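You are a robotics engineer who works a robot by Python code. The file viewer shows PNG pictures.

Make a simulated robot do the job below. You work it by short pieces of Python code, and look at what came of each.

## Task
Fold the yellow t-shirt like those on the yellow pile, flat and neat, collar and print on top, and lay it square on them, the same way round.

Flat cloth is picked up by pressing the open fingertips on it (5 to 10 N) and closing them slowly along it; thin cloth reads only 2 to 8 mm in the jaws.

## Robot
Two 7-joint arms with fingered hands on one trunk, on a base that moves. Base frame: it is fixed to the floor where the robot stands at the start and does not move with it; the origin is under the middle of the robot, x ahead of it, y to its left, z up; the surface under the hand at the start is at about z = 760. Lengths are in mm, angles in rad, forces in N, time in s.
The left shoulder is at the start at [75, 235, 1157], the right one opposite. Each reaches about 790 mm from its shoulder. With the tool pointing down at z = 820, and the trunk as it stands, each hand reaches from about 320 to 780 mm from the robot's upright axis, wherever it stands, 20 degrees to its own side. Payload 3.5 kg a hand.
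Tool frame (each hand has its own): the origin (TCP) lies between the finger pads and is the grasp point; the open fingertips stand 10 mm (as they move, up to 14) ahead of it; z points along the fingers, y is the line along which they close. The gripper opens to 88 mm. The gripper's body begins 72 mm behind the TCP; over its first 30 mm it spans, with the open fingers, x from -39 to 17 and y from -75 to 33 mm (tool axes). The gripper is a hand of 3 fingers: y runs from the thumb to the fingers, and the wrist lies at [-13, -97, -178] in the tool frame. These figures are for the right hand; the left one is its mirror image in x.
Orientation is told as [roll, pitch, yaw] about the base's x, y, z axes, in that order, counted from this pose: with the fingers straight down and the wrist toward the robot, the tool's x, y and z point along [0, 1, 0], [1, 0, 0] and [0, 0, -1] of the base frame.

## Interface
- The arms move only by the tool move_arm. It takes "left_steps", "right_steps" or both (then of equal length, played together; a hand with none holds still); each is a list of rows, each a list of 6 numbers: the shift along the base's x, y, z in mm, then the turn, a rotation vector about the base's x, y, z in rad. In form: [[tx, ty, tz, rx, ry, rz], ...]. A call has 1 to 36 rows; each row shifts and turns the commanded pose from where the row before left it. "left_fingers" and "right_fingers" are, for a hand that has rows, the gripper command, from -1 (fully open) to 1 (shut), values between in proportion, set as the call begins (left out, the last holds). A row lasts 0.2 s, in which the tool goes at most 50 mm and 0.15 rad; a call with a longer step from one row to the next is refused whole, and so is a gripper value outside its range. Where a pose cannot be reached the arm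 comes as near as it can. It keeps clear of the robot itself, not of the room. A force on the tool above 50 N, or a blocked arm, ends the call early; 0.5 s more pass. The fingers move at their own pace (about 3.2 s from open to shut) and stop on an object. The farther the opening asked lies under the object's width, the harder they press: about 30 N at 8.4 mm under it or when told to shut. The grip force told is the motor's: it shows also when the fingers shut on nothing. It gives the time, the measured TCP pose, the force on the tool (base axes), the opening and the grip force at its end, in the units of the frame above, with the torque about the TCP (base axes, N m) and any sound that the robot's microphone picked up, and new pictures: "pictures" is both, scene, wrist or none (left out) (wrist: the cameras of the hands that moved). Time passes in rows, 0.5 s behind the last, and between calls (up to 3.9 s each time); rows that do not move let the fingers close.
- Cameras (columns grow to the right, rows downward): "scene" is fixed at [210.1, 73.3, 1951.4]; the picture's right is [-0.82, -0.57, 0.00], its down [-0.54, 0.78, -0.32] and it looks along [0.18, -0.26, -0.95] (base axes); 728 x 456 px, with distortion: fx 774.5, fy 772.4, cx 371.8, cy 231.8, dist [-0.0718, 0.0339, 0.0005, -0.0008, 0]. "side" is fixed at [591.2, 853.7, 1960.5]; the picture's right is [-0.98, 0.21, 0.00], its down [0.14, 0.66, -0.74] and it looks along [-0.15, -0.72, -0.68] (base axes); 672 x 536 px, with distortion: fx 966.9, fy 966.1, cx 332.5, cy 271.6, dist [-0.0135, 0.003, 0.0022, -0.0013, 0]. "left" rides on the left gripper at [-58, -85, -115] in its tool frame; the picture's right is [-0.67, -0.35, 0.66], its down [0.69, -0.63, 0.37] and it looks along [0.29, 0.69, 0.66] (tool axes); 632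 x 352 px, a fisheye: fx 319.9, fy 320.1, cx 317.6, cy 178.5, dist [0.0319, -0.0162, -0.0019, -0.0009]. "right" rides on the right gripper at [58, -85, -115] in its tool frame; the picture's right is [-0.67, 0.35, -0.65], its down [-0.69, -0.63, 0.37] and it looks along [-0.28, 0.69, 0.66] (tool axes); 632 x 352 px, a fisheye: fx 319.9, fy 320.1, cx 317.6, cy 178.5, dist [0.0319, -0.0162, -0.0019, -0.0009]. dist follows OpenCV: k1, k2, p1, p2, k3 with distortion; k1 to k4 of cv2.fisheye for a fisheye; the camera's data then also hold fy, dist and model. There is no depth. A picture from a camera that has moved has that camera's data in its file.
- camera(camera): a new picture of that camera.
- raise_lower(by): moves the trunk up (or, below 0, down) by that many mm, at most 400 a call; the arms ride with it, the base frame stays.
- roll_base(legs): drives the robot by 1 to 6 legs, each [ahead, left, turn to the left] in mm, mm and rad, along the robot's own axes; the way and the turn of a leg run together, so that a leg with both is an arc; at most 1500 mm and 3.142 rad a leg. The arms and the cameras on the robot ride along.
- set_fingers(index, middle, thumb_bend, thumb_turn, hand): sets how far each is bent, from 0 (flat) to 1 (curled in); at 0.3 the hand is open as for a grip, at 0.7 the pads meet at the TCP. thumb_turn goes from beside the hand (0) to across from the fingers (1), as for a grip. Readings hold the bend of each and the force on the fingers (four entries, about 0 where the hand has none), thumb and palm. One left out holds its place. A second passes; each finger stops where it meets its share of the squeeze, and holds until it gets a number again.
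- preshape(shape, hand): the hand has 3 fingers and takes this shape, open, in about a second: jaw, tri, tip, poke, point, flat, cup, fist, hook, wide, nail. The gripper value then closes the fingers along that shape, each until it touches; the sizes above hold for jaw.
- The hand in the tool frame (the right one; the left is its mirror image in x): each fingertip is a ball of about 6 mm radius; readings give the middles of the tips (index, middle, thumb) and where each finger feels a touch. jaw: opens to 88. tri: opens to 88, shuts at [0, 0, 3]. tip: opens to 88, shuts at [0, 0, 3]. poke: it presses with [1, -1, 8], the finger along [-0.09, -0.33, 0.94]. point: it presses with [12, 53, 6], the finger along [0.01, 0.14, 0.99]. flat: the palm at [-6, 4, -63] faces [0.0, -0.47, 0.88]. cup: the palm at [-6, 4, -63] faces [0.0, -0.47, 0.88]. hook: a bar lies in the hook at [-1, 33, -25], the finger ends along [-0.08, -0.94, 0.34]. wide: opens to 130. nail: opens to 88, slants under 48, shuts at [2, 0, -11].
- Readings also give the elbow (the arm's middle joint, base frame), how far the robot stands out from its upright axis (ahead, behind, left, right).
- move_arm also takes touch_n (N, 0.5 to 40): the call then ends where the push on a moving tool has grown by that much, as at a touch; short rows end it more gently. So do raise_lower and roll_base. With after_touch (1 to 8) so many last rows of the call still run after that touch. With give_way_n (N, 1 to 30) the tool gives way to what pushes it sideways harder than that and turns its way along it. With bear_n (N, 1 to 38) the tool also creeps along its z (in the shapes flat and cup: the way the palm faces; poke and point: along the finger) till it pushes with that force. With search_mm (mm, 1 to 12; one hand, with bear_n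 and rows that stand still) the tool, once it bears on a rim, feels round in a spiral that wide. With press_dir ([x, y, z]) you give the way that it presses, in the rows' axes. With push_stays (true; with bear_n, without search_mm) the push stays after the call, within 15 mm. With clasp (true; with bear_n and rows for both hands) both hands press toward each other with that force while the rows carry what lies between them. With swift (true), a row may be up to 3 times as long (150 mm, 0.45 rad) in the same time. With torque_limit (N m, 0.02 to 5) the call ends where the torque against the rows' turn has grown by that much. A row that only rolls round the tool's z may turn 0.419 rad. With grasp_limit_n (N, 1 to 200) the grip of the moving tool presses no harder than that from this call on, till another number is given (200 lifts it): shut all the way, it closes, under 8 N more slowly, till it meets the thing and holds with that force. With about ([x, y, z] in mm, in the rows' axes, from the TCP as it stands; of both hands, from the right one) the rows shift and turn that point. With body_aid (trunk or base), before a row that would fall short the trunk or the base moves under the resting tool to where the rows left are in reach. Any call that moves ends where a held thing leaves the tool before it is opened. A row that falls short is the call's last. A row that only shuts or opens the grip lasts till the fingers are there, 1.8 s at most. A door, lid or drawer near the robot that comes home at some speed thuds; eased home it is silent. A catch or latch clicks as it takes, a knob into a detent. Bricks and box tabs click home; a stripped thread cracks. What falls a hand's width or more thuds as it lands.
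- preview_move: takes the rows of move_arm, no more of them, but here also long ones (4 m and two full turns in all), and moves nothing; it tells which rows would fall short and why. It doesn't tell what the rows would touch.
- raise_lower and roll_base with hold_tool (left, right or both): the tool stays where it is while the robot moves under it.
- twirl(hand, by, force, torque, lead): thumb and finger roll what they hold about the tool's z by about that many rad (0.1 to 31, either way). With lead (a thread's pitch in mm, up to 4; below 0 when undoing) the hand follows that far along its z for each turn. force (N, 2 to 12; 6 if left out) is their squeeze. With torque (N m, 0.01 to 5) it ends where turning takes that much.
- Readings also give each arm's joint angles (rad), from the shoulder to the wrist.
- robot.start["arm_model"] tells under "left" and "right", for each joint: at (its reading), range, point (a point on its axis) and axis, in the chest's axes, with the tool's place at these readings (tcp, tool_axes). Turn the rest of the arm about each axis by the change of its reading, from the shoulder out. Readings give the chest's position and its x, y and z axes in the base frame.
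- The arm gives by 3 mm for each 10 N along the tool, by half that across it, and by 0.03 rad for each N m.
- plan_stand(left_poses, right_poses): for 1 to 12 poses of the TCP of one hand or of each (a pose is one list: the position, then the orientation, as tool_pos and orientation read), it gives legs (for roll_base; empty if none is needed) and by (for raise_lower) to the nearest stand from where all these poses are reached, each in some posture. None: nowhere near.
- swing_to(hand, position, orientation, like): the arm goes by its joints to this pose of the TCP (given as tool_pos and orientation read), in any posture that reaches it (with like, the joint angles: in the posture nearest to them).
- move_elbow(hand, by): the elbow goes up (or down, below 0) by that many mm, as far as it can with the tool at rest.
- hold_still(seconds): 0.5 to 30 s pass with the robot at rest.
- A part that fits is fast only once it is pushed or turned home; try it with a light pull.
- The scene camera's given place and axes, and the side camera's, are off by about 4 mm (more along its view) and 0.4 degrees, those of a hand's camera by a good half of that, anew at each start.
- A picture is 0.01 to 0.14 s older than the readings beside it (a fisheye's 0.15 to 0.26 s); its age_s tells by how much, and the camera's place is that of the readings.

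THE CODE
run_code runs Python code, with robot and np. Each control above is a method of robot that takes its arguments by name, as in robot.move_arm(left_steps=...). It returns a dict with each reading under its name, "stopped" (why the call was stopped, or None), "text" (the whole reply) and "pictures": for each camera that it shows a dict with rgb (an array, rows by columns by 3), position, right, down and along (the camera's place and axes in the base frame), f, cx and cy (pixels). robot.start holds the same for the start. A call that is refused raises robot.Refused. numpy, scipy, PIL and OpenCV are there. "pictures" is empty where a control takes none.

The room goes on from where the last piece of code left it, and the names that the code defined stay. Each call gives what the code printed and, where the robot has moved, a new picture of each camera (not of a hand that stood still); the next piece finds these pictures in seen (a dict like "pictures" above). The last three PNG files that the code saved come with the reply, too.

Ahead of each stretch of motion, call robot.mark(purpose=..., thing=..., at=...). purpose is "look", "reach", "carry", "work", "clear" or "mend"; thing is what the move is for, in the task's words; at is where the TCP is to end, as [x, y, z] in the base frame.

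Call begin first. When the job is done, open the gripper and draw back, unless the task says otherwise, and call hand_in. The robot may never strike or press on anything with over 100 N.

Request:
begin()

```text
The code runs in /workdir/runs/start0.
clock: 0.0
left_tool_pos: [491.4, 27.8, 1055.6]
left_orientation: [0.0, 0.004, 0.0]
left_wrist_force: [0.0, 0.0, 0.0]
left_torque: [0.0, 0.0, 0.0]
left_width: 87.7
left_grasp_force: 0.1
left_shape: jaw
left_bend: [0.3, 0.3, 0.3, 0.97]
left_finger forces: [0.1, 0.0, 0.2, 0.0, 0.1, 0.0]
left_fingertips: [[-4.9, 49.1, 1.9], [9.7, 49.7, 2.4], [0.5, -50.2, 1.2]]
left_joint angles: [1.529, 0.658, -0.913, 1.941, 1.799, -2.313, 2.238]
left_elbow: [367.0, 313.0, 1145.0]
right_tool_pos: [395.9, -362.3, 1052.9]
right_orientation: [0.002, 0.0, 0.0]
right_wrist_force: [0.0, 0.0, 0.0]
right_torque: [0.0, 0.0, 0.0]
right_width: 87.6
right_grasp_force: 0.1
right_shape: jaw
right_bend: [0.3, 0.3, 0.3, 0.97]
right_finger forces: [0.1, 0.1, 0.0, 0.0, 0.0, 0.0]
right_fingertips: [[5.5, 49.5, 1.8], [-9.8, 50.7, 3.1], [-0.3, -49.8, 0.4]]
right_joint angles: [1.093, 2.14, -0.885, 2.365, 1.792, -0.986, 1.066]
right_elbow: [46.0, -507.0, 1283.0]
trunk travel left (down, up): [-223.0, 231.0]
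robot x, y, heading: [-5.7, -0.4, -0.002]
stands out: [560.0, 230.0, 380.0, 590.0]
chest position: [15.9, -1.4, 1146.2]
chest axes: [[0.9895, 0.0002, -0.1444], [0.0, 1.0, 0.0012], [0.1444, -0.0012, 0.9895]]
at 0 s; pictures: scene, right, left, side
```

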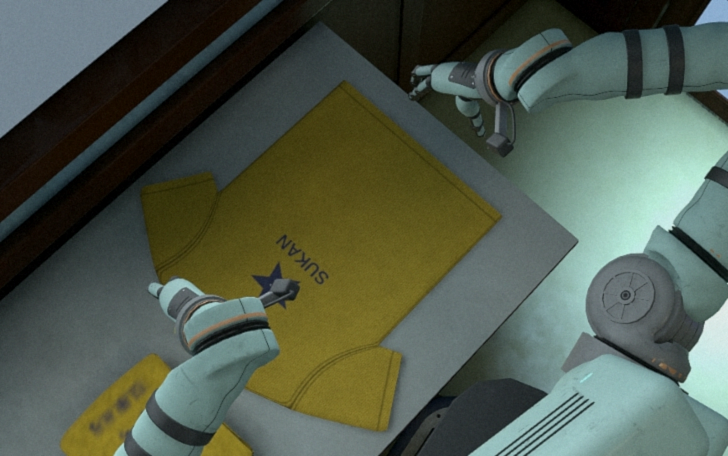

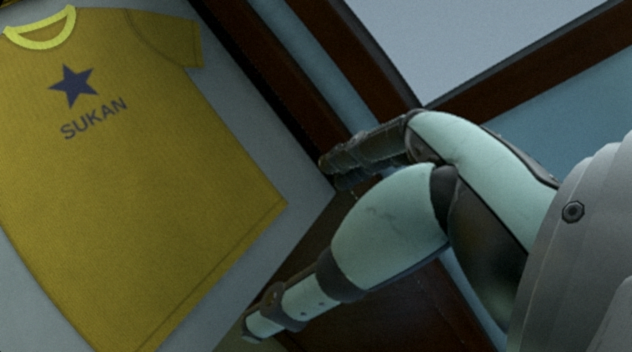

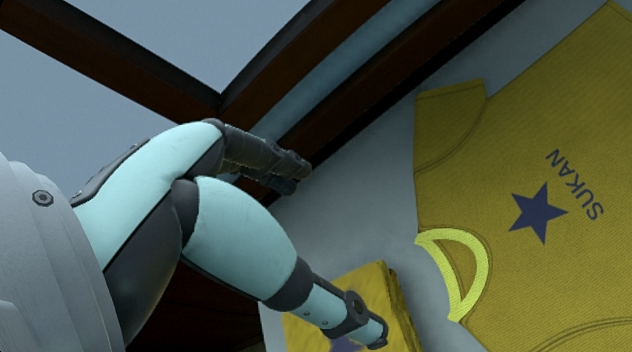

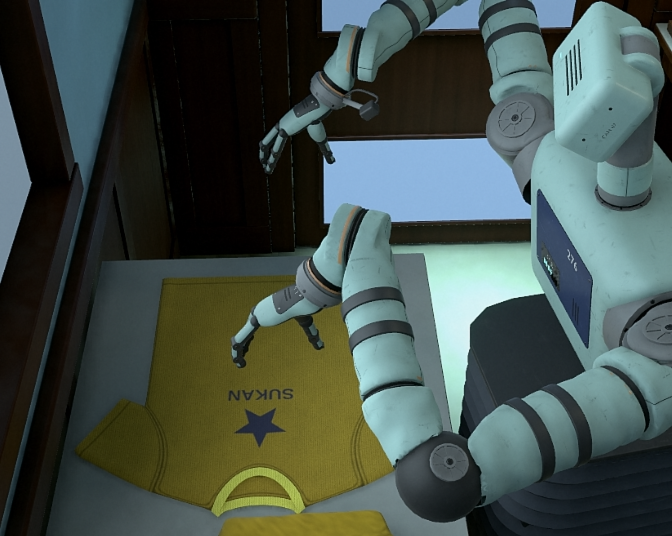

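```python
import numpy as np, cv2, os
from PIL import Image
print(robot.start.keys())
P0=robot.start['pictures']
for k,v in P0.items():
    print(k,{a:(b if a!='rgb' else b.shape) for a,b in v.items()})
def save(name,im,s=1):
    if s!=1: im=cv2.resize(im,None,fx=s,fy=s,interpolation=cv2.INTER_CUBIC)
    Image.fromarray(im).save(name)
def proj(cam,X):
    X=np.asarray(X,float).reshape(-1,3)
    R=np.array([cam['right'],cam['down'],cam['along']],float)
    c=(X-np.array(cam['position']))@R.T
    fx=cam['f'];fy=cam.get('fy',fx);d=np.array(cam.get('dist',[0]*5),float)
    if len(d)==4:
        r=np.hypot(c[:,0],c[:,1]);th=np.arctan2(r,c[:,2])
        td=th*(1+d[0]*th**2+d[1]*th**4+d[2]*th**6+d[3]*th**8)
        s=td/np.maximum(r,1e-9);x=c[:,0]*s;y=c[:,1]*s
        bad=th>1.4
    else:
        x0=c[:,0]/c[:,2];y0=c[:,1]/c[:,2];r2=x0**2+y0**2
        k=1+d[0]*r2+d[1]*r2**2+d[4]*r2**3
        x=x0*k+2*d[2]*x0*y0+d[3]*(r2+2*x0**2);y=y0*k+d[2]*(r2+2*y0**2)+2*d[3]*x0*y0
        bad=(c[:,2]<=0)|(r2>1)
    u=np.stack([x*fx+cam['cx'],y*fy+cam['cy']],1);u[bad]=-1000
    return u
def ray(cam,uv):
    uv=np.asarray(uv,float).reshape(-1,1,2)
    K=np.array([[cam['f'],0,cam['cx']],[0,cam.get('fy',cam['f']),cam['cy']],[0,0,1]])
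    d=np.array(cam['dist'],float)
    n=(cv2.fisheye.undistortPoints(uv,K,d) if len(d)==4 else cv2.undistortPoints(uv,K,d)).reshape(-1,2)
    R=np.array([cam['right'],cam['down'],cam['along']],float)
    v=np.c_[n,np.ones(len(n))]@R
    return v/np.linalg.norm(v,axis=1)[:,None]
def onz(cam,uv,z=760):
    v=ray(cam,uv);p=np.array(cam['position'],float)
    return p+v*((z-p[2])/v[:,2])[:,None]
def tri(obs):
    A=np.zeros((3,3));b=np.zeros(3)
    L=[]
    for cam,uv in obs:
        v=ray(cam,uv)[0];p=np.array(cam['position'],float);M=np.eye(3)-np.outer(v,v);A+=M;b+=M@p;L.append((M,p))
    X=np.linalg.solve(A,b)
    return X,[round(float(np.linalg.norm(M@(X-p))),1) for M,p in L]
def ortho(cam,z=760,xr=(180,880),yr=(-450,550),s=1.0,grid=True,gain=1.0,step=50):
    # image up = +x, image left = +y
    xs=np.arange(xr[1],xr[0],-1/s);ys=np.arange(yr[1],yr[0],-1/s)
    Y,X=np.meshgrid(ys,xs)
    u=proj(cam,np.stack([X.ravel(),Y.ravel(),np.full(X.size,z)],1)).reshape(X.shape+(2,)).astype(np.float32)
    im=cv2.remap(np.ascontiguousarray(cam['rgb']),u[...,0],u[...,1],cv2.INTER_CUBIC)
    im=np.clip(im.astype(float)*gain,0,255).astype(np.uint8)
    if grid:
        ov=im.copy()
        for x in range(int(np.ceil(xr[0]/step)*step),int(xr[1]),step):
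            r=int(round((xr[1]-x)*s));cv2.line(ov,(0,r),(im.shape[1],r),(0,255,255),1);cv2.putText(im,str(x),(2,r-2),0,0.4,(255,255,255),1);cv2.putText(ov,str(x),(2,r-2),0,0.4,(255,255,255),1)
        for y in range(int(np.ceil(yr[0]/step)*step),int(yr[1]),step):
            c=int(round((yr[1]-y)*s));cv2.line(ov,(c,0),(c,im.shape[0]),(0,255,255),1);cv2.putText(im,str(y),(c+2,12),0,0.4,(255,255,255),1);cv2.putText(ov,str(y),(c+2,12),0,0.4,(255,255,255),1)
        im=cv2.addWeighted(im,0.8,ov,0.2,0)
    return im
save('o_scene.png',ortho(P0['scene'],gain=1.6,s=1.2))
save('o_side.png',ortho(P0['side'],gain=1.4,s=1.2))
save('o_left.png',ortho(P0['left'],gain=1.4,s=1.2))
print(robot.start['arm_model'])
```

```text
dict_keys(['stopped', 'text', 'clock', 'left_tool_pos', 'left_orientation', 'left_wrist_force', 'left_torque', 'left_width', 'left_grasp_force', 'left_shape', 'left_bend', 'left_finger forces', 'left_fingertips', 'left_joint angles', 'left_elbow', 'right_tool_pos', 'right_orientation', 'right_wrist_force', 'right_torque', 'right_width', 'right_grasp_force', 'right_shape', 'right_bend', 'right_finger forces', 'right_fingertips', 'right_joint angles', 'right_elbow', 'trunk travel left (down, up)', 'robot x, y, heading', 'stands out', 'chest position', 'chest axes', 'pictures', 'arm_model'])
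scene {'position': array([ 210.1,   73.3, 1951.4]), 'right': array([-0.8187, -0.5742,  0.    ]), 'down': array([-0.544 ,  0.7757, -0.3199]), 'along': array([ 0.1837, -0.2619, -0.9474]), 'f': 774.5, 'cx': 371.8, 'cy': 231.8, 'fy': 772.4, 'dist': array([-0.0718,  0.0339,  0.0005, -0.0008,  0.    ]), 'model': 'radial', 'age_s': 0.038, 'rgb': (456, 728, 3)}
right {'position': array([ 309.5, -303.7, 1168.5]), 'right': array([ 0.349 , -0.6712,  0.6541]), 'down': array([-0.6292, -0.6851, -0.3671]), 'along': array([ 0.6945, -0.2834, -0.6613]), 'f': 319.9, 'cx': 317.6, 'cy': 178.5, 'fy': 320.1, 'dist': array([ 0.0319, -0.0162, -0.0019, -0.0009]), 'model': 'fisheye', 'age_s': 0.161, 'rgb': (352, 632, 3)}
left {'position': array([ 406.9,  -30.4, 1170.7]), 'right': array([-0.349 , -0.67  , -0.6552]), 'down': array([-0.6309,  0.6849, -0.3644]), 'along': array([ 0.6929,  0.2862, -0.6618]), 'f': 319.9, 'cx': 317.6, 'cy': 178.5, 'fy': 320.1, 'dist': array([ 0.0319, -0.0162, -0.0019, -0.0009]), 'model': 'fisheye', 'age_s': 0.24, 'rgb': (352, 632, 3)}
side {'position': array([ 591.2,  853.7, 1960.5]), 'right': array([-0.9784,  0.2066,  0.    ]), 'down': array([ 0.14  ,  0.6629, -0.7355]), 'along': array([-0.152 , -0.7196, -0.6775]), 'f': 966.9, 'cx': 332.5, 'cy': 271.6, 'fy': 966.1, 'dist': array([-0.0135,  0.003 ,  0.0022, -0.0013,  0.    ]), 'model': 'radial', 'age_s': 0.029, 'rgb': (536, 672, 3)}
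{'left': {'at': [1.52873, 0.65729, -0.91228, 1.94098, 1.79891, -2.31291, 2.23716], 'range': [[-1.15192, 2.96706], [-0.40143, 2.56563], [-2.56563, 2.56563], [0.03491, 2.51327], [-2.86234, 2.86234], [-2.86234, 2.86234], [-3.00197, 3.00197]], 'point': [[36.8, 174.4, 0.7], [56.7, 236.1, 18.9], [141.2, 267.4, 25.0], [347.2, 314.7, 49.6], [370.3, 227.9, 83.2], [359.0, 43.2, 142.9], [398.1, 43.2, 104.3]], 'axis': [[0.0006, -0.9557, -0.2944], [0.0394, -0.2941, 0.955], [-0.9359, -0.3457, -0.0679], [0.183, -0.3126, -0.9321], [0.058, 0.9499, -0.3072], [-0.8347, 0.5345, -0.133], [-0.7109, 0.0007, 0.7033]], 'slides': [False, False, False, False, False, False, False], 'tcp': [480.5, 30.3, -19.0], 'tool_axes': [[-0.0006, 1.0, -0.0016], [0.9895, 0.0008, 0.1444], [0.1444, -0.0015, -0.9895]]}, 'right': {'at': [1.09258, 2.14047, -0.88453, 2.36579, 1.79193, -0.98681, 1.06657], 'range': [[-1.15192, 2.96706], [-0.40143, 2.56563], [-2.56563, 2.56563], [0.03491, 2.51327], [-2.86234, 2.86234], [-2.86234, 2.86234], [-3.00197, 3.00197]], 'point': [[36.8, -171.7, 1.1], [54.4, -235.9, 11.5], [32.9, -315.7, 47.8], [10.4, -505.9, 140.5], [101.8, -477.2, 145.5], [264.5, -372.5, 126.9], [303.6, -372.5, 88.3]], 'axis': [[-0.0009, -0.955, 0.2966], [-0.458, -0.2633, -0.8491], [-0.2377, -0.8841, 0.4024], [-0.1885, 0.4484, 0.8737], [0.837, 0.5387, -0.0958], [0.8884, -0.4183, 0.189], [0.7123, 0.0001, -0.7018]], 'slides': [False, False, False, False, False, False, False], 'tcp': [386.4, -359.8, -34.8], 'tool_axes': [[-0.0001, 1.0, 0.0001], [0.9892, 0.0001, 0.1465], [0.1465, 0.0001, -0.9892]]}}
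at 0 s; pictures: o_scene.png, o_side.png, o_left.png
```

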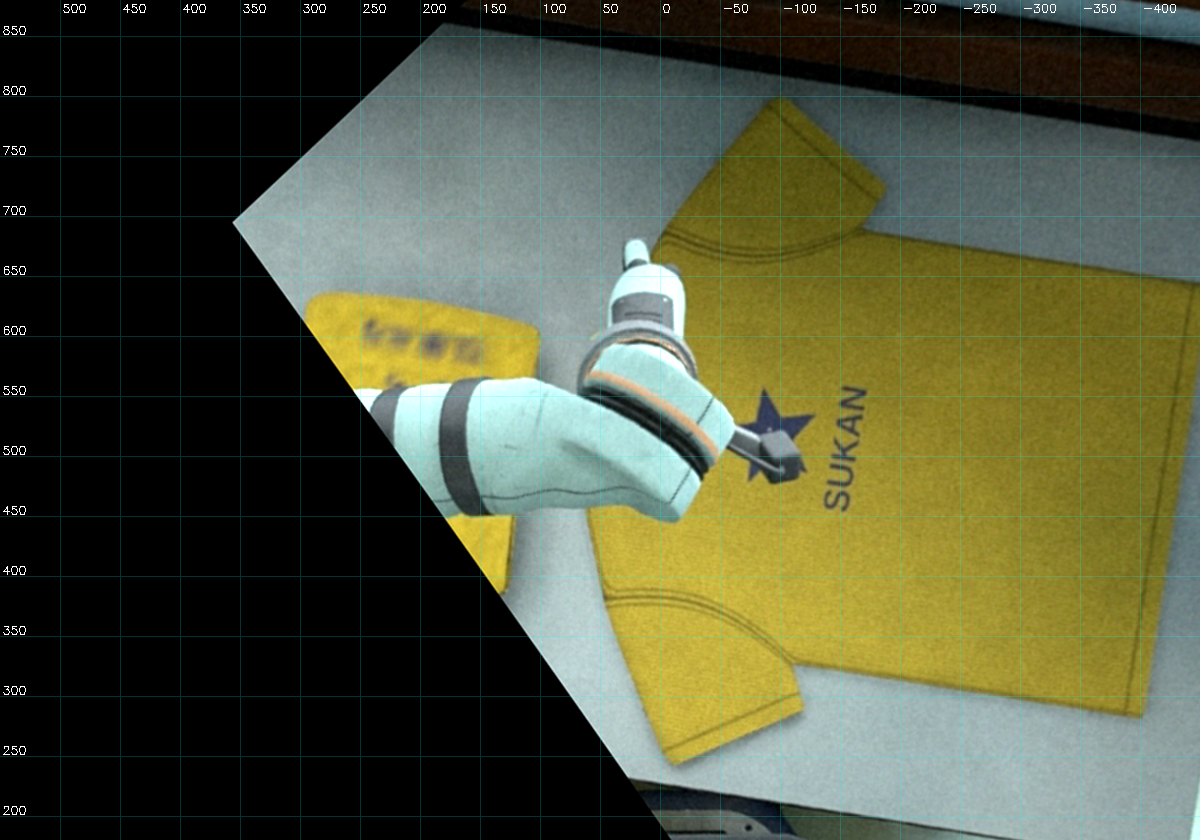

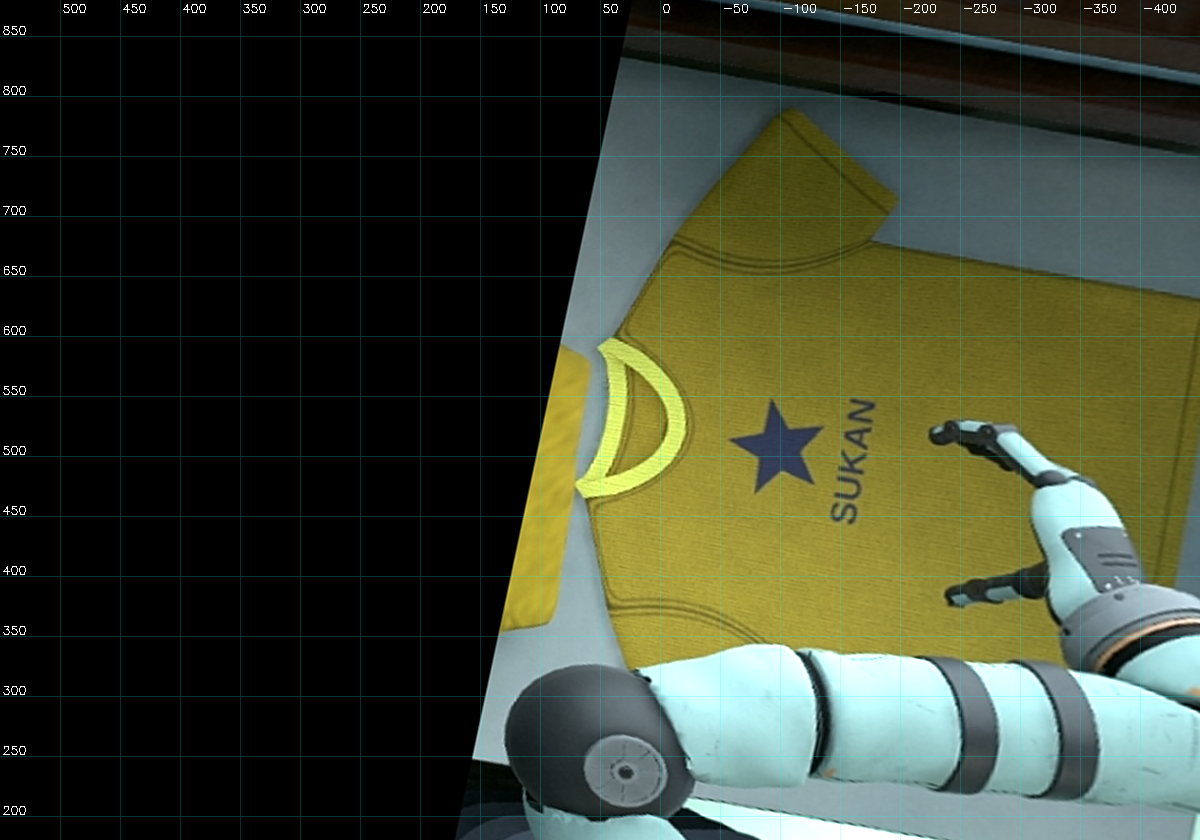

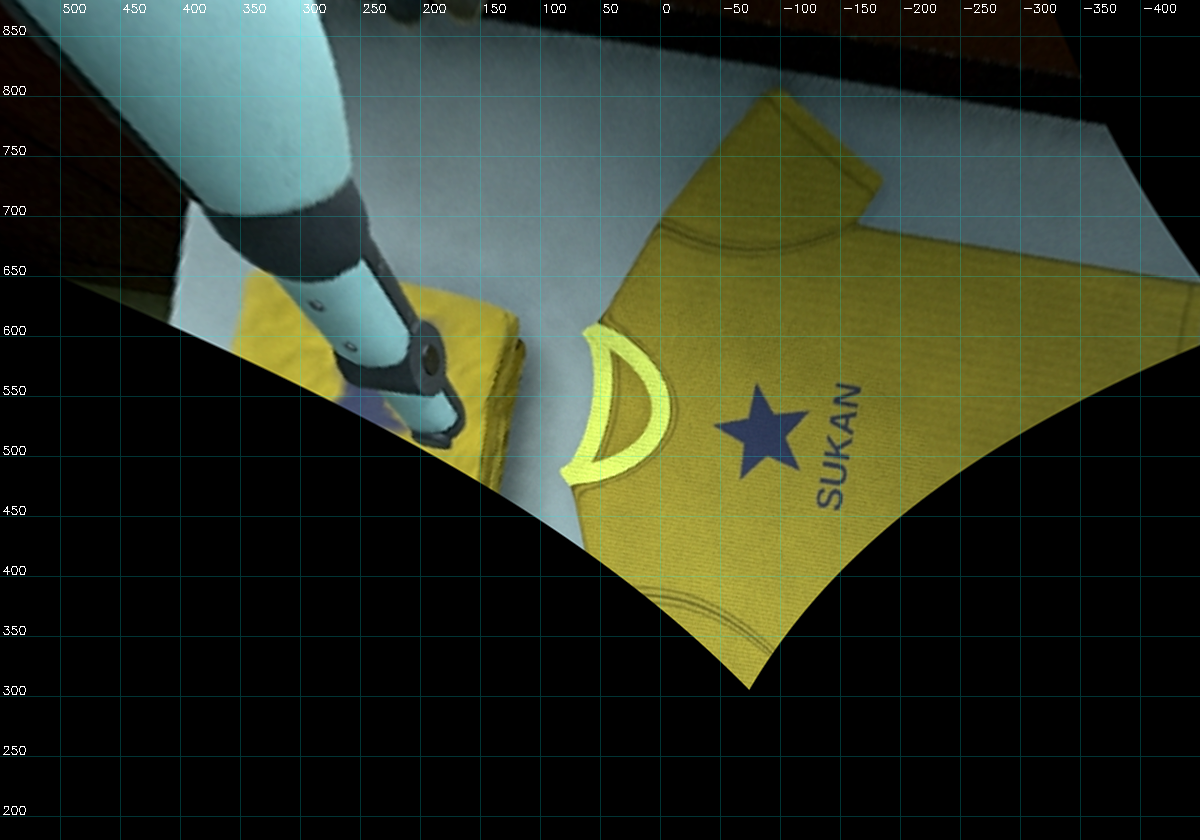

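```python
def g(im,k=1.5): return np.clip(im.astype(float)*k,0,255).astype(np.uint8)
save('a.png',g(P0['scene']['rgb']),2)
save('b.png',g(P0['left']['rgb']),2.5)
save('c.png',g(P0['right']['rgb']),2.5)
```

```text
at 0 s; pictures: a.png, b.png, c.png
```

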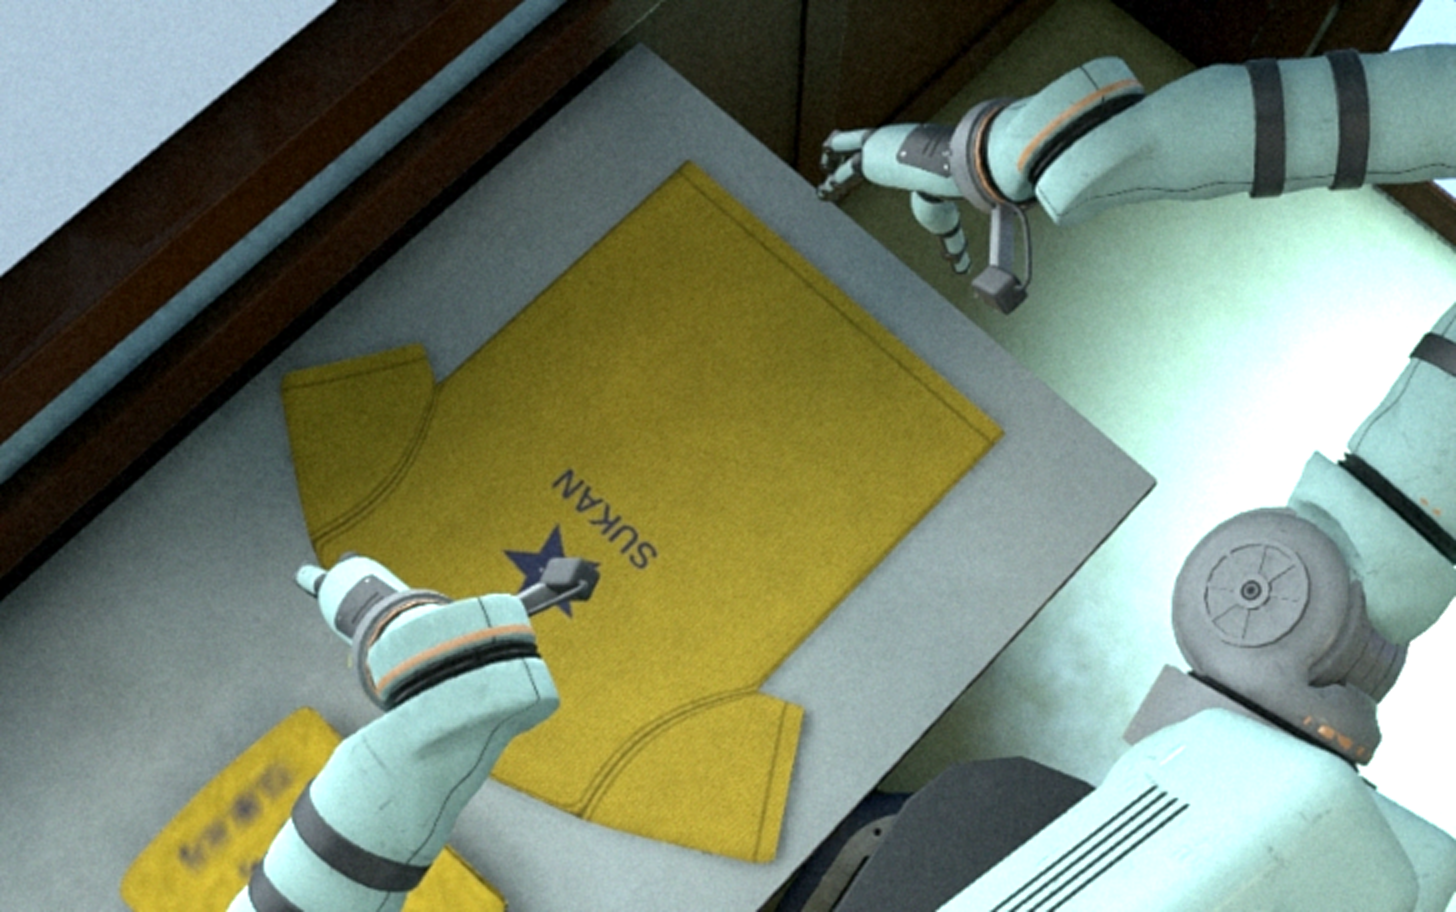

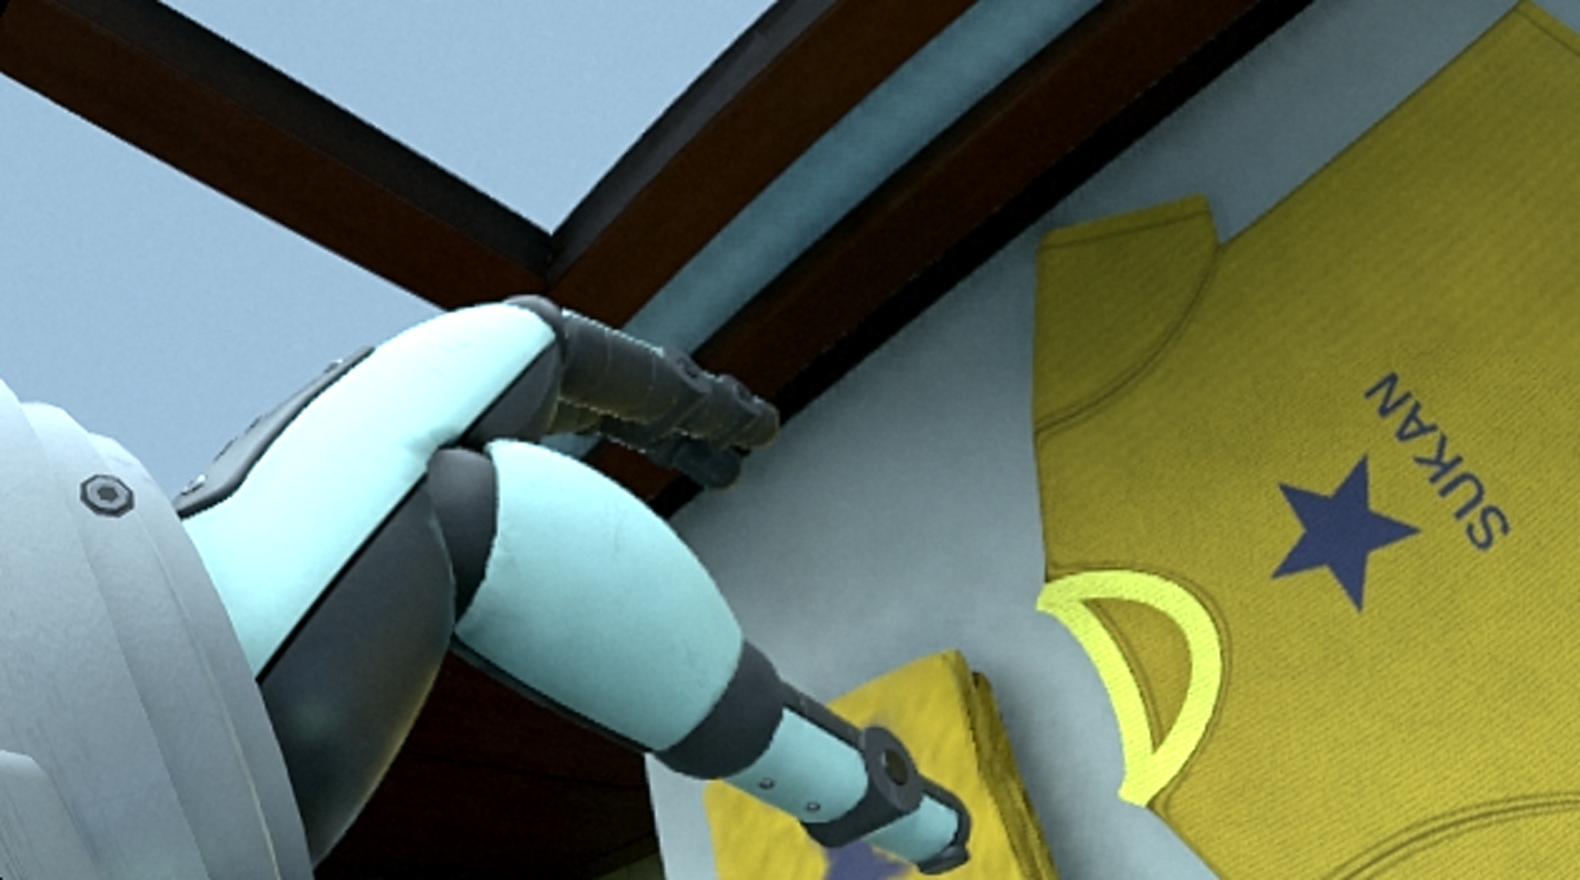

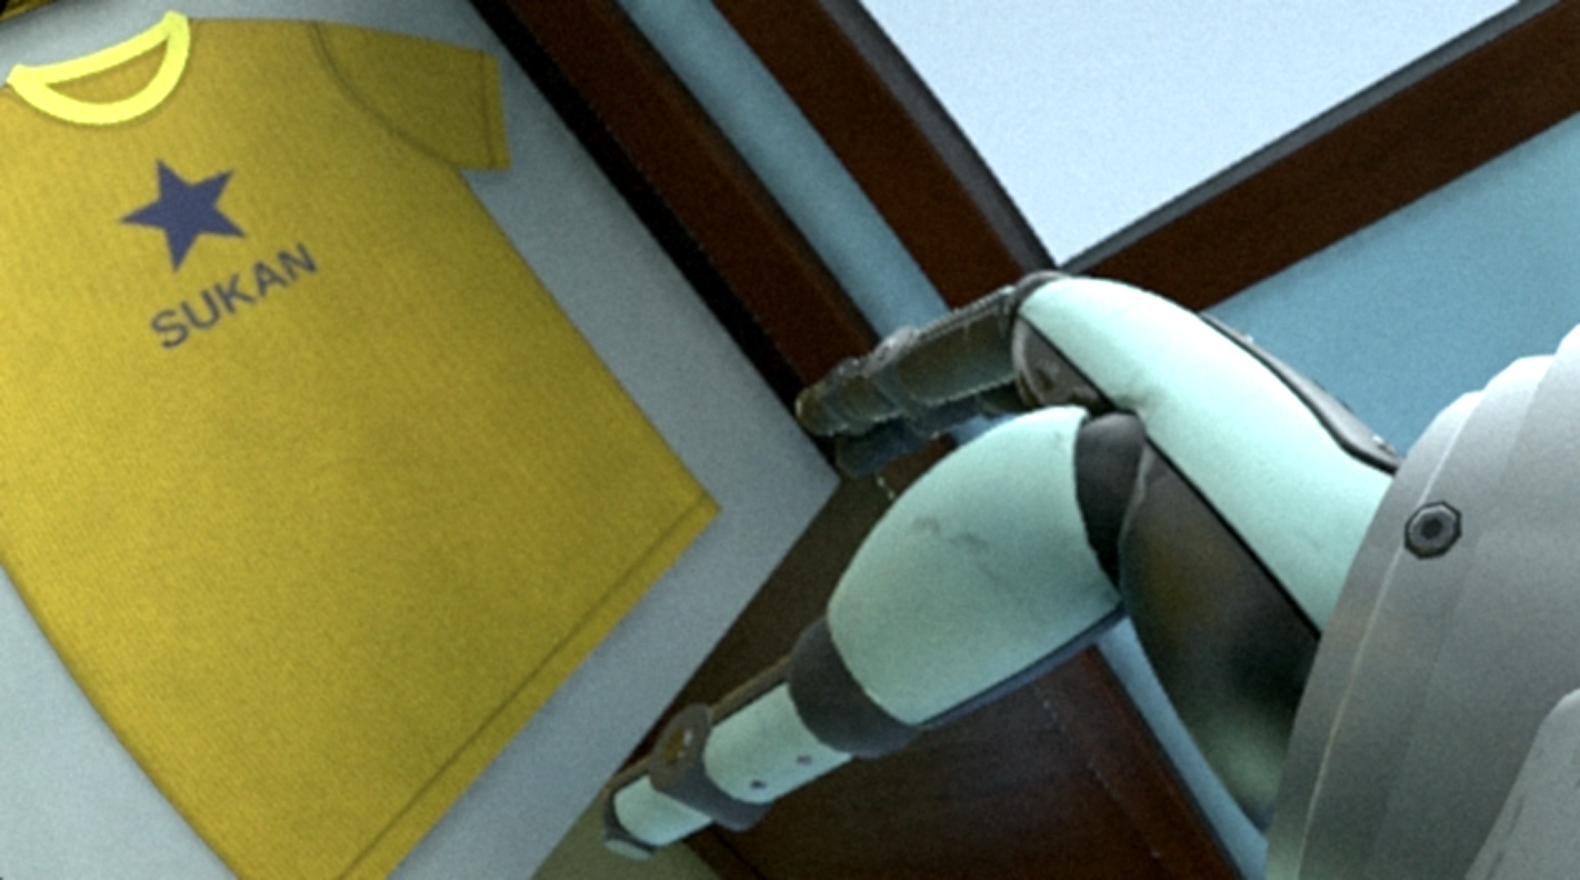

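```python
save('a.png',g(P0['side']['rgb'][236:536,30:470],1.4),3.5)
save('b.png',g(P0['scene']['rgb'][330:456,40:280],1.5),6)
save('c.png',g(P0['left']['rgb'][230:352,240:480],1.5),6)
```

```text
at 0 s; pictures: a.png, b.png, c.png
```

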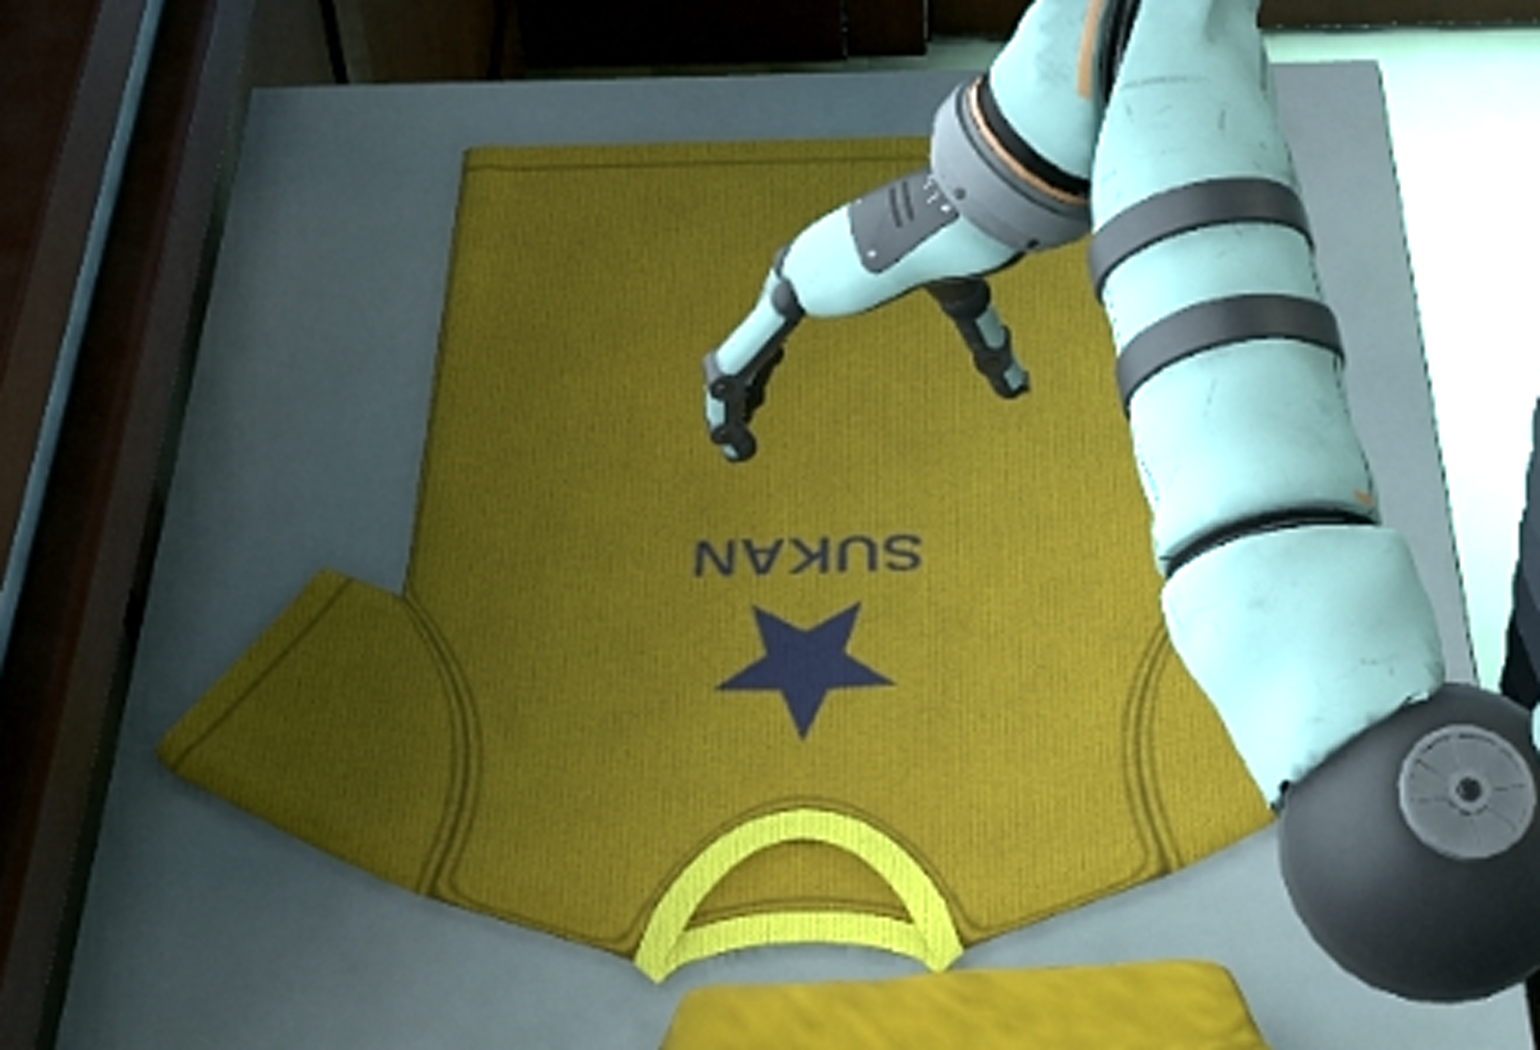

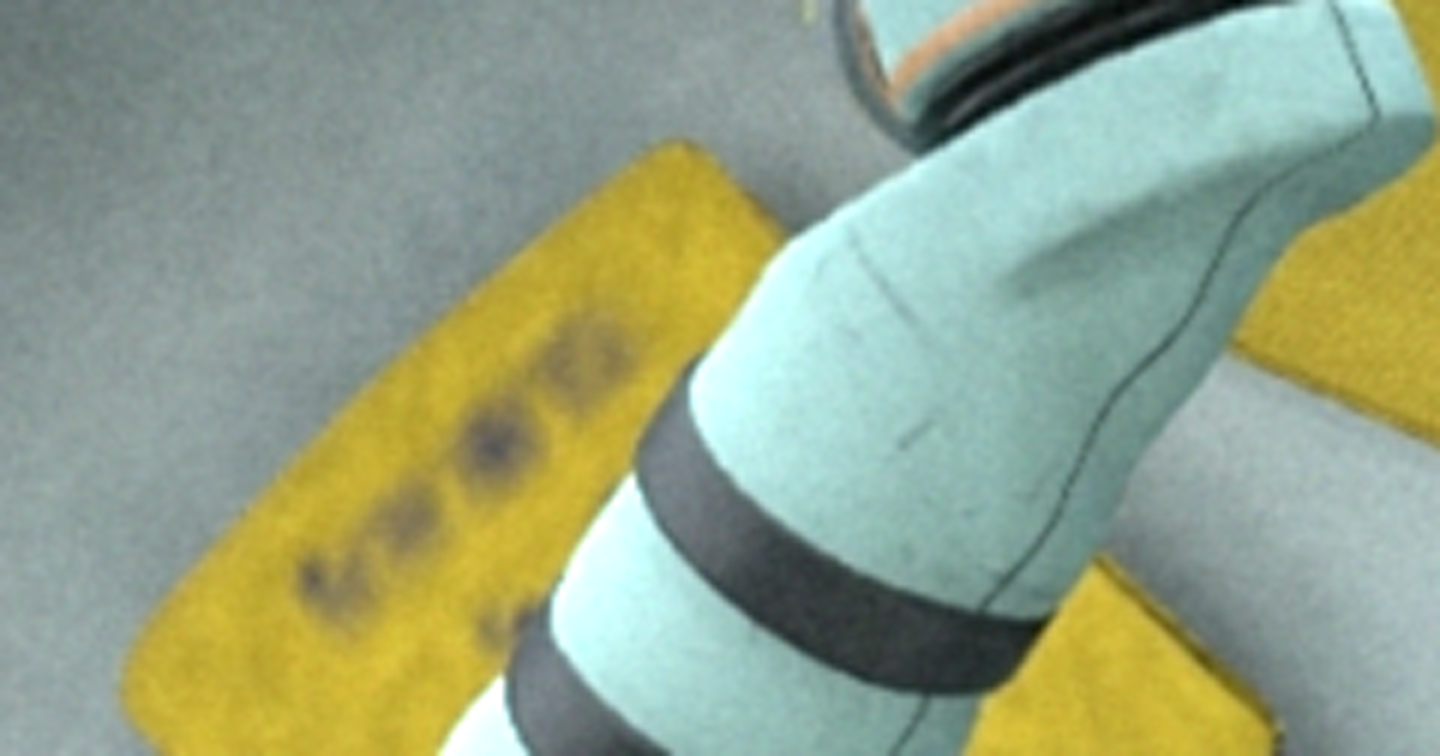

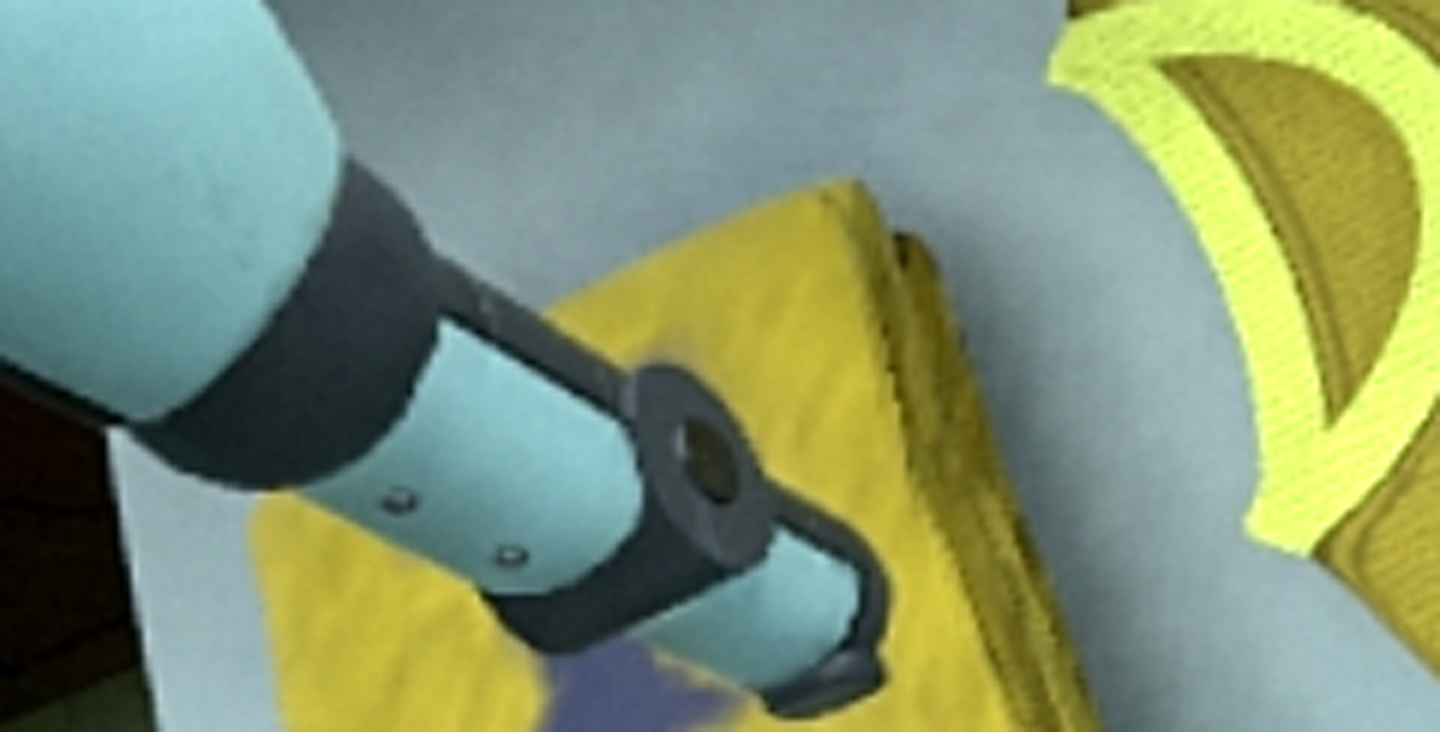

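```python
from scipy.optimize import least_squares
from scipy.spatial.transform import Rotation as Rot
def big(p,s,o=(0,0)): return np.array([(p[0]+.5)/s-.5+o[0],(p[1]+.5)/s-.5+o[1]])
OBS={'scene':{k:big(v,2) for k,v in dict(hemF=(689,160),hemN=(1004,432),pitF=(437,384),slFl=(424,344),slFu=(281,376),pitN=(760,689),slNl=(803,707),slNu=(774,863),shN=(581,817),s1=(558,523),s2=(502,553),s4=(571,618),tF=(641,42),tN=(1157,483)).items()},
'left':{k:big(v,2.5) for k,v in dict(pitF=(1220,245),slFl=(1206,195),slFu=(1039,234),s1=(1367,454),s2=(1279,483),s3=(1271,577),s4=(1362,612),s5=(1421,530),cF=(1036,605),cN=(1119,795),shF=(1034,437),nkF=(1045,581),nkN=(1147,806)).items()},
'right':{k:big(v,2.5) for k,v in dict(hemF=(720,510),pitF=(461,170),slFl=(511,168),slFu=(497,53),s3=(160,158),s2=(235,170),s1=(246,237),s5=(175,274),s4=(120,220),tF=(840,480),cF=(170,12),cN=(13,67)).items()},
'side':{k:big(v,3.5,(30,236)) for k,v in dict(hemF=(466,149),pitF=(404,596),slFl=(325,569),slFu=(158,755),shF=(426,895),shN=(1174,872),s1=(752,603),s2=(714,689),s3=(803,742),s4=(896,684),s5=(862,601),cF=(657,983),cN=(943,973),nkF=(633,959),nkN=(964,948),tF=(251,89),tN=(1379,61)).items()}}
names=sorted({k for o in OBS.values() for k in o});cams=list(OBS)
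def adj(cam,p):
    c=dict(cam);R=Rot.from_rotvec(p[3:]).as_matrix()
    c['position']=np.array(cam['position'])+p[:3]
    for k in('right','down','along'): c[k]=R@np.array(cam[k])
    return c
X0=[]
for n in names:
    c=[c for c in cams if n in OBS[c]][0];X0.append(onz(P0[c],OBS[c][n])[0][:2])
def res(v):
    r=[];z=v[24];X=v[25:].reshape(-1,2)
    for i,c in enumerate(cams):
        p=v[6*i:6*i+6];cc=adj(P0[c],p);k=0.6 if c in('left','right') else 1
        r+=list(p[:3]/(3*k))+list(p[3:]/(0.005*k))
        for n,uv in OBS[c].items():
            r+=list((proj(cc,[*X[names.index(n)],z-(3 if n[0]=='t' else 0)])[0]-uv)/0.6)
    return np.array(r)
s=least_squares(res,np.r_[np.zeros(24),762,np.ravel(X0)],x_scale='jac')
v=s.x;print('z',v[24],'rms',np.sqrt(np.mean(s.fun**2)))
ADJ={c:v[6*i:6*i+6] for i,c in enumerate(cams)}
for c in cams: print(c,ADJ[c].round(4))
PT={n:v[25:].reshape(-1,2)[i] for i,n in enumerate(names)}
for n in names: print(n,PT[n].round(1))
C0={c:adj(P0[c],ADJ[c]) for c in cams}
print('pile FR',tri([(C0['scene'],big((680,142),6,(40,330))),(C0['left'],big((850,182),6,(240,230))),(C0['side'],big((685,990),3.5,(30,236)))]))
print('pile NR',tri([(C0['scene'],big((1272,725),6,(40,330))),(C0['side'],big((1222,964),3.5,(30,236)))]))
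print('pile FL',tri([(C0['scene'],big((120,680),6,(40,330))),(C0['left'],big((250,505),6,(240,230)))]))
print('bottom FR', onz(C0['left'],big((925,245),6,(240,230)),765))
```

```text
z 766.4969664516362 rms 0.7305832050564868
scene [ 0.0372  0.5246 -0.3105  0.0047 -0.0014 -0.004 ]
left [-8.045e-01 -4.488e-01 -8.350e-02 -2.000e-04  2.700e-03  4.000e-04]
right [3.239e-01 2.502e-01 1.098e-01 6.000e-04 1.900e-03 1.000e-04]
side [ 1.2982e+00  2.7300e-02  2.3810e-01  3.6000e-03 -1.1000e-03  5.8000e-03]
cF [598.4  62.1]
cN [483.4  81.3]
hemF [ 637.3 -450.3]
hemN [ 282.  -391.9]
nkF [606.7  49.8]
nkN [472.1  72. ]
pitF [ 687.2 -162. ]
pitN [ 325.4 -105.4]
s1 [ 533.1 -123.2]
s2 [556.1 -79.7]
s3 [522.7 -44.8]
s4 [478.2 -67.1]
s5 [ 484.9 -115.5]
shF [686.2   2.3]
shN [380.2  52.3]
slFl [ 720.6 -183.6]
slFu [798.5 -93.9]
slNl [ 290.3 -112.7]
slNu [242.2  -3.4]
tF [ 744.7 -524.6]
tN [ 157.1 -426.3]
pile FR (array([587.58751645, 102.13757589, 814.87909662]), [3.0, 2.2, 1.3])
pile NR (array([381.50598545, 132.33733919, 817.6769099 ]), [1.6, 1.6])
pile FL (array([613.78255534, 282.01028695, 823.91483618]), [0.7, 0.7])
bottom FR [[585.76933149 110.10814415 765.        ]]
at 0 s; pictures: none, as the robot has not moved
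```

```python
U=(PT['hemF']-PT['hemN']);U/=np.linalg.norm(U)
W=(PT['nkF']+PT['nkN'])/2-(PT['hemF']+PT['hemN'])/2;print(np.linalg.norm(W));W/=np.linalg.norm(W)
print(np.degrees(np.arctan2(U[1],U[0])),np.degrees(np.arctan2(W[1],W[0])))
U=np.array([W[1],-W[0]]);O=(PT['hemF']+PT['hemN'])/2
for n in names: print(n,((PT[n]-O)@np.array([U,W]).T).round(0))
YAW=np.arctan2(U[1],U[0])
def S(u,w,z): return np.r_[O+u*U+w*W,z]
ims=[ortho(C0[c],820,(330,680),(50,350),1.6,gain=1.4) for c in('scene','left','side')]
save('a.png',np.hstack(ims))
ims=[ortho(C0['scene'],z,(-100,450),(-500,100),1.2,gain=2.2) for z in(250,700)]
save('b.png',np.hstack(ims))
def pose(p,r=0,pi=0,y=0): return [*map(float,p),r,pi,float(y)]
L1=[pose(S(-94,455,775),0,0,YAW),pose(S(-94,455,1170),0,0,YAW),pose(S(94,455,960),0,0,YAW),pose(S(-94,455,790),0,-.6,YAW)]
R1=[pose(S(-94,20,775),0,0,YAW),pose(S(-94,20,1170),0,0,YAW),pose(S(94,20,960),0,0,YAW),pose(S(-94,20,790),0,-.6,YAW)]
print(robot.plan_stand(left_poses=L1,right_poses=R1)['text'])
print(robot.plan_stand(left_poses=[pose(S(75,245,775),0,0,YAW-1.57)],right_poses=[pose(S(-75,245,775),0,0,YAW-1.57)])['text'])
print(robot.plan_stand(left_poses=[pose([610,270,850],0,0.5,YAW)],right_poses=[pose([590,120,850],0,0.5,YAW)])['text'])
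```

```text
488.5284122609904
-9.34004081822243 80.60268309665469
cF [ 58. 499.]
cN [-59. 499.]
hemF [180.   0.]
hemN [-180.   -0.]
nkF [ 68. 489.]
nkN [-68. 489.]
pitF [182. 293.]
pitN [-184.  290.]
s1 [ 24. 306.]
s2 [ 39. 353.]
s3 [  1. 381.]
s4 [-40. 352.]
s5 [-25. 306.]
shF [154. 455.]
shN [-156.  454.]
slFl [219. 277.]
slFu [281. 378.]
slNl [-217.  277.]
slNu [-283.  377.]
tF [298. -56.]
tN [-298.  -55.]
legs: [[0.0, -75.0, 0.0]]
by: 0.0
legs: [[75.0, -150.0, 0.0]]
by: -100.0
legs: [[75.0, 150.0, 0.0]]
by: -100.0
at 0 s; pictures: scene, side, a.png, b.png
```

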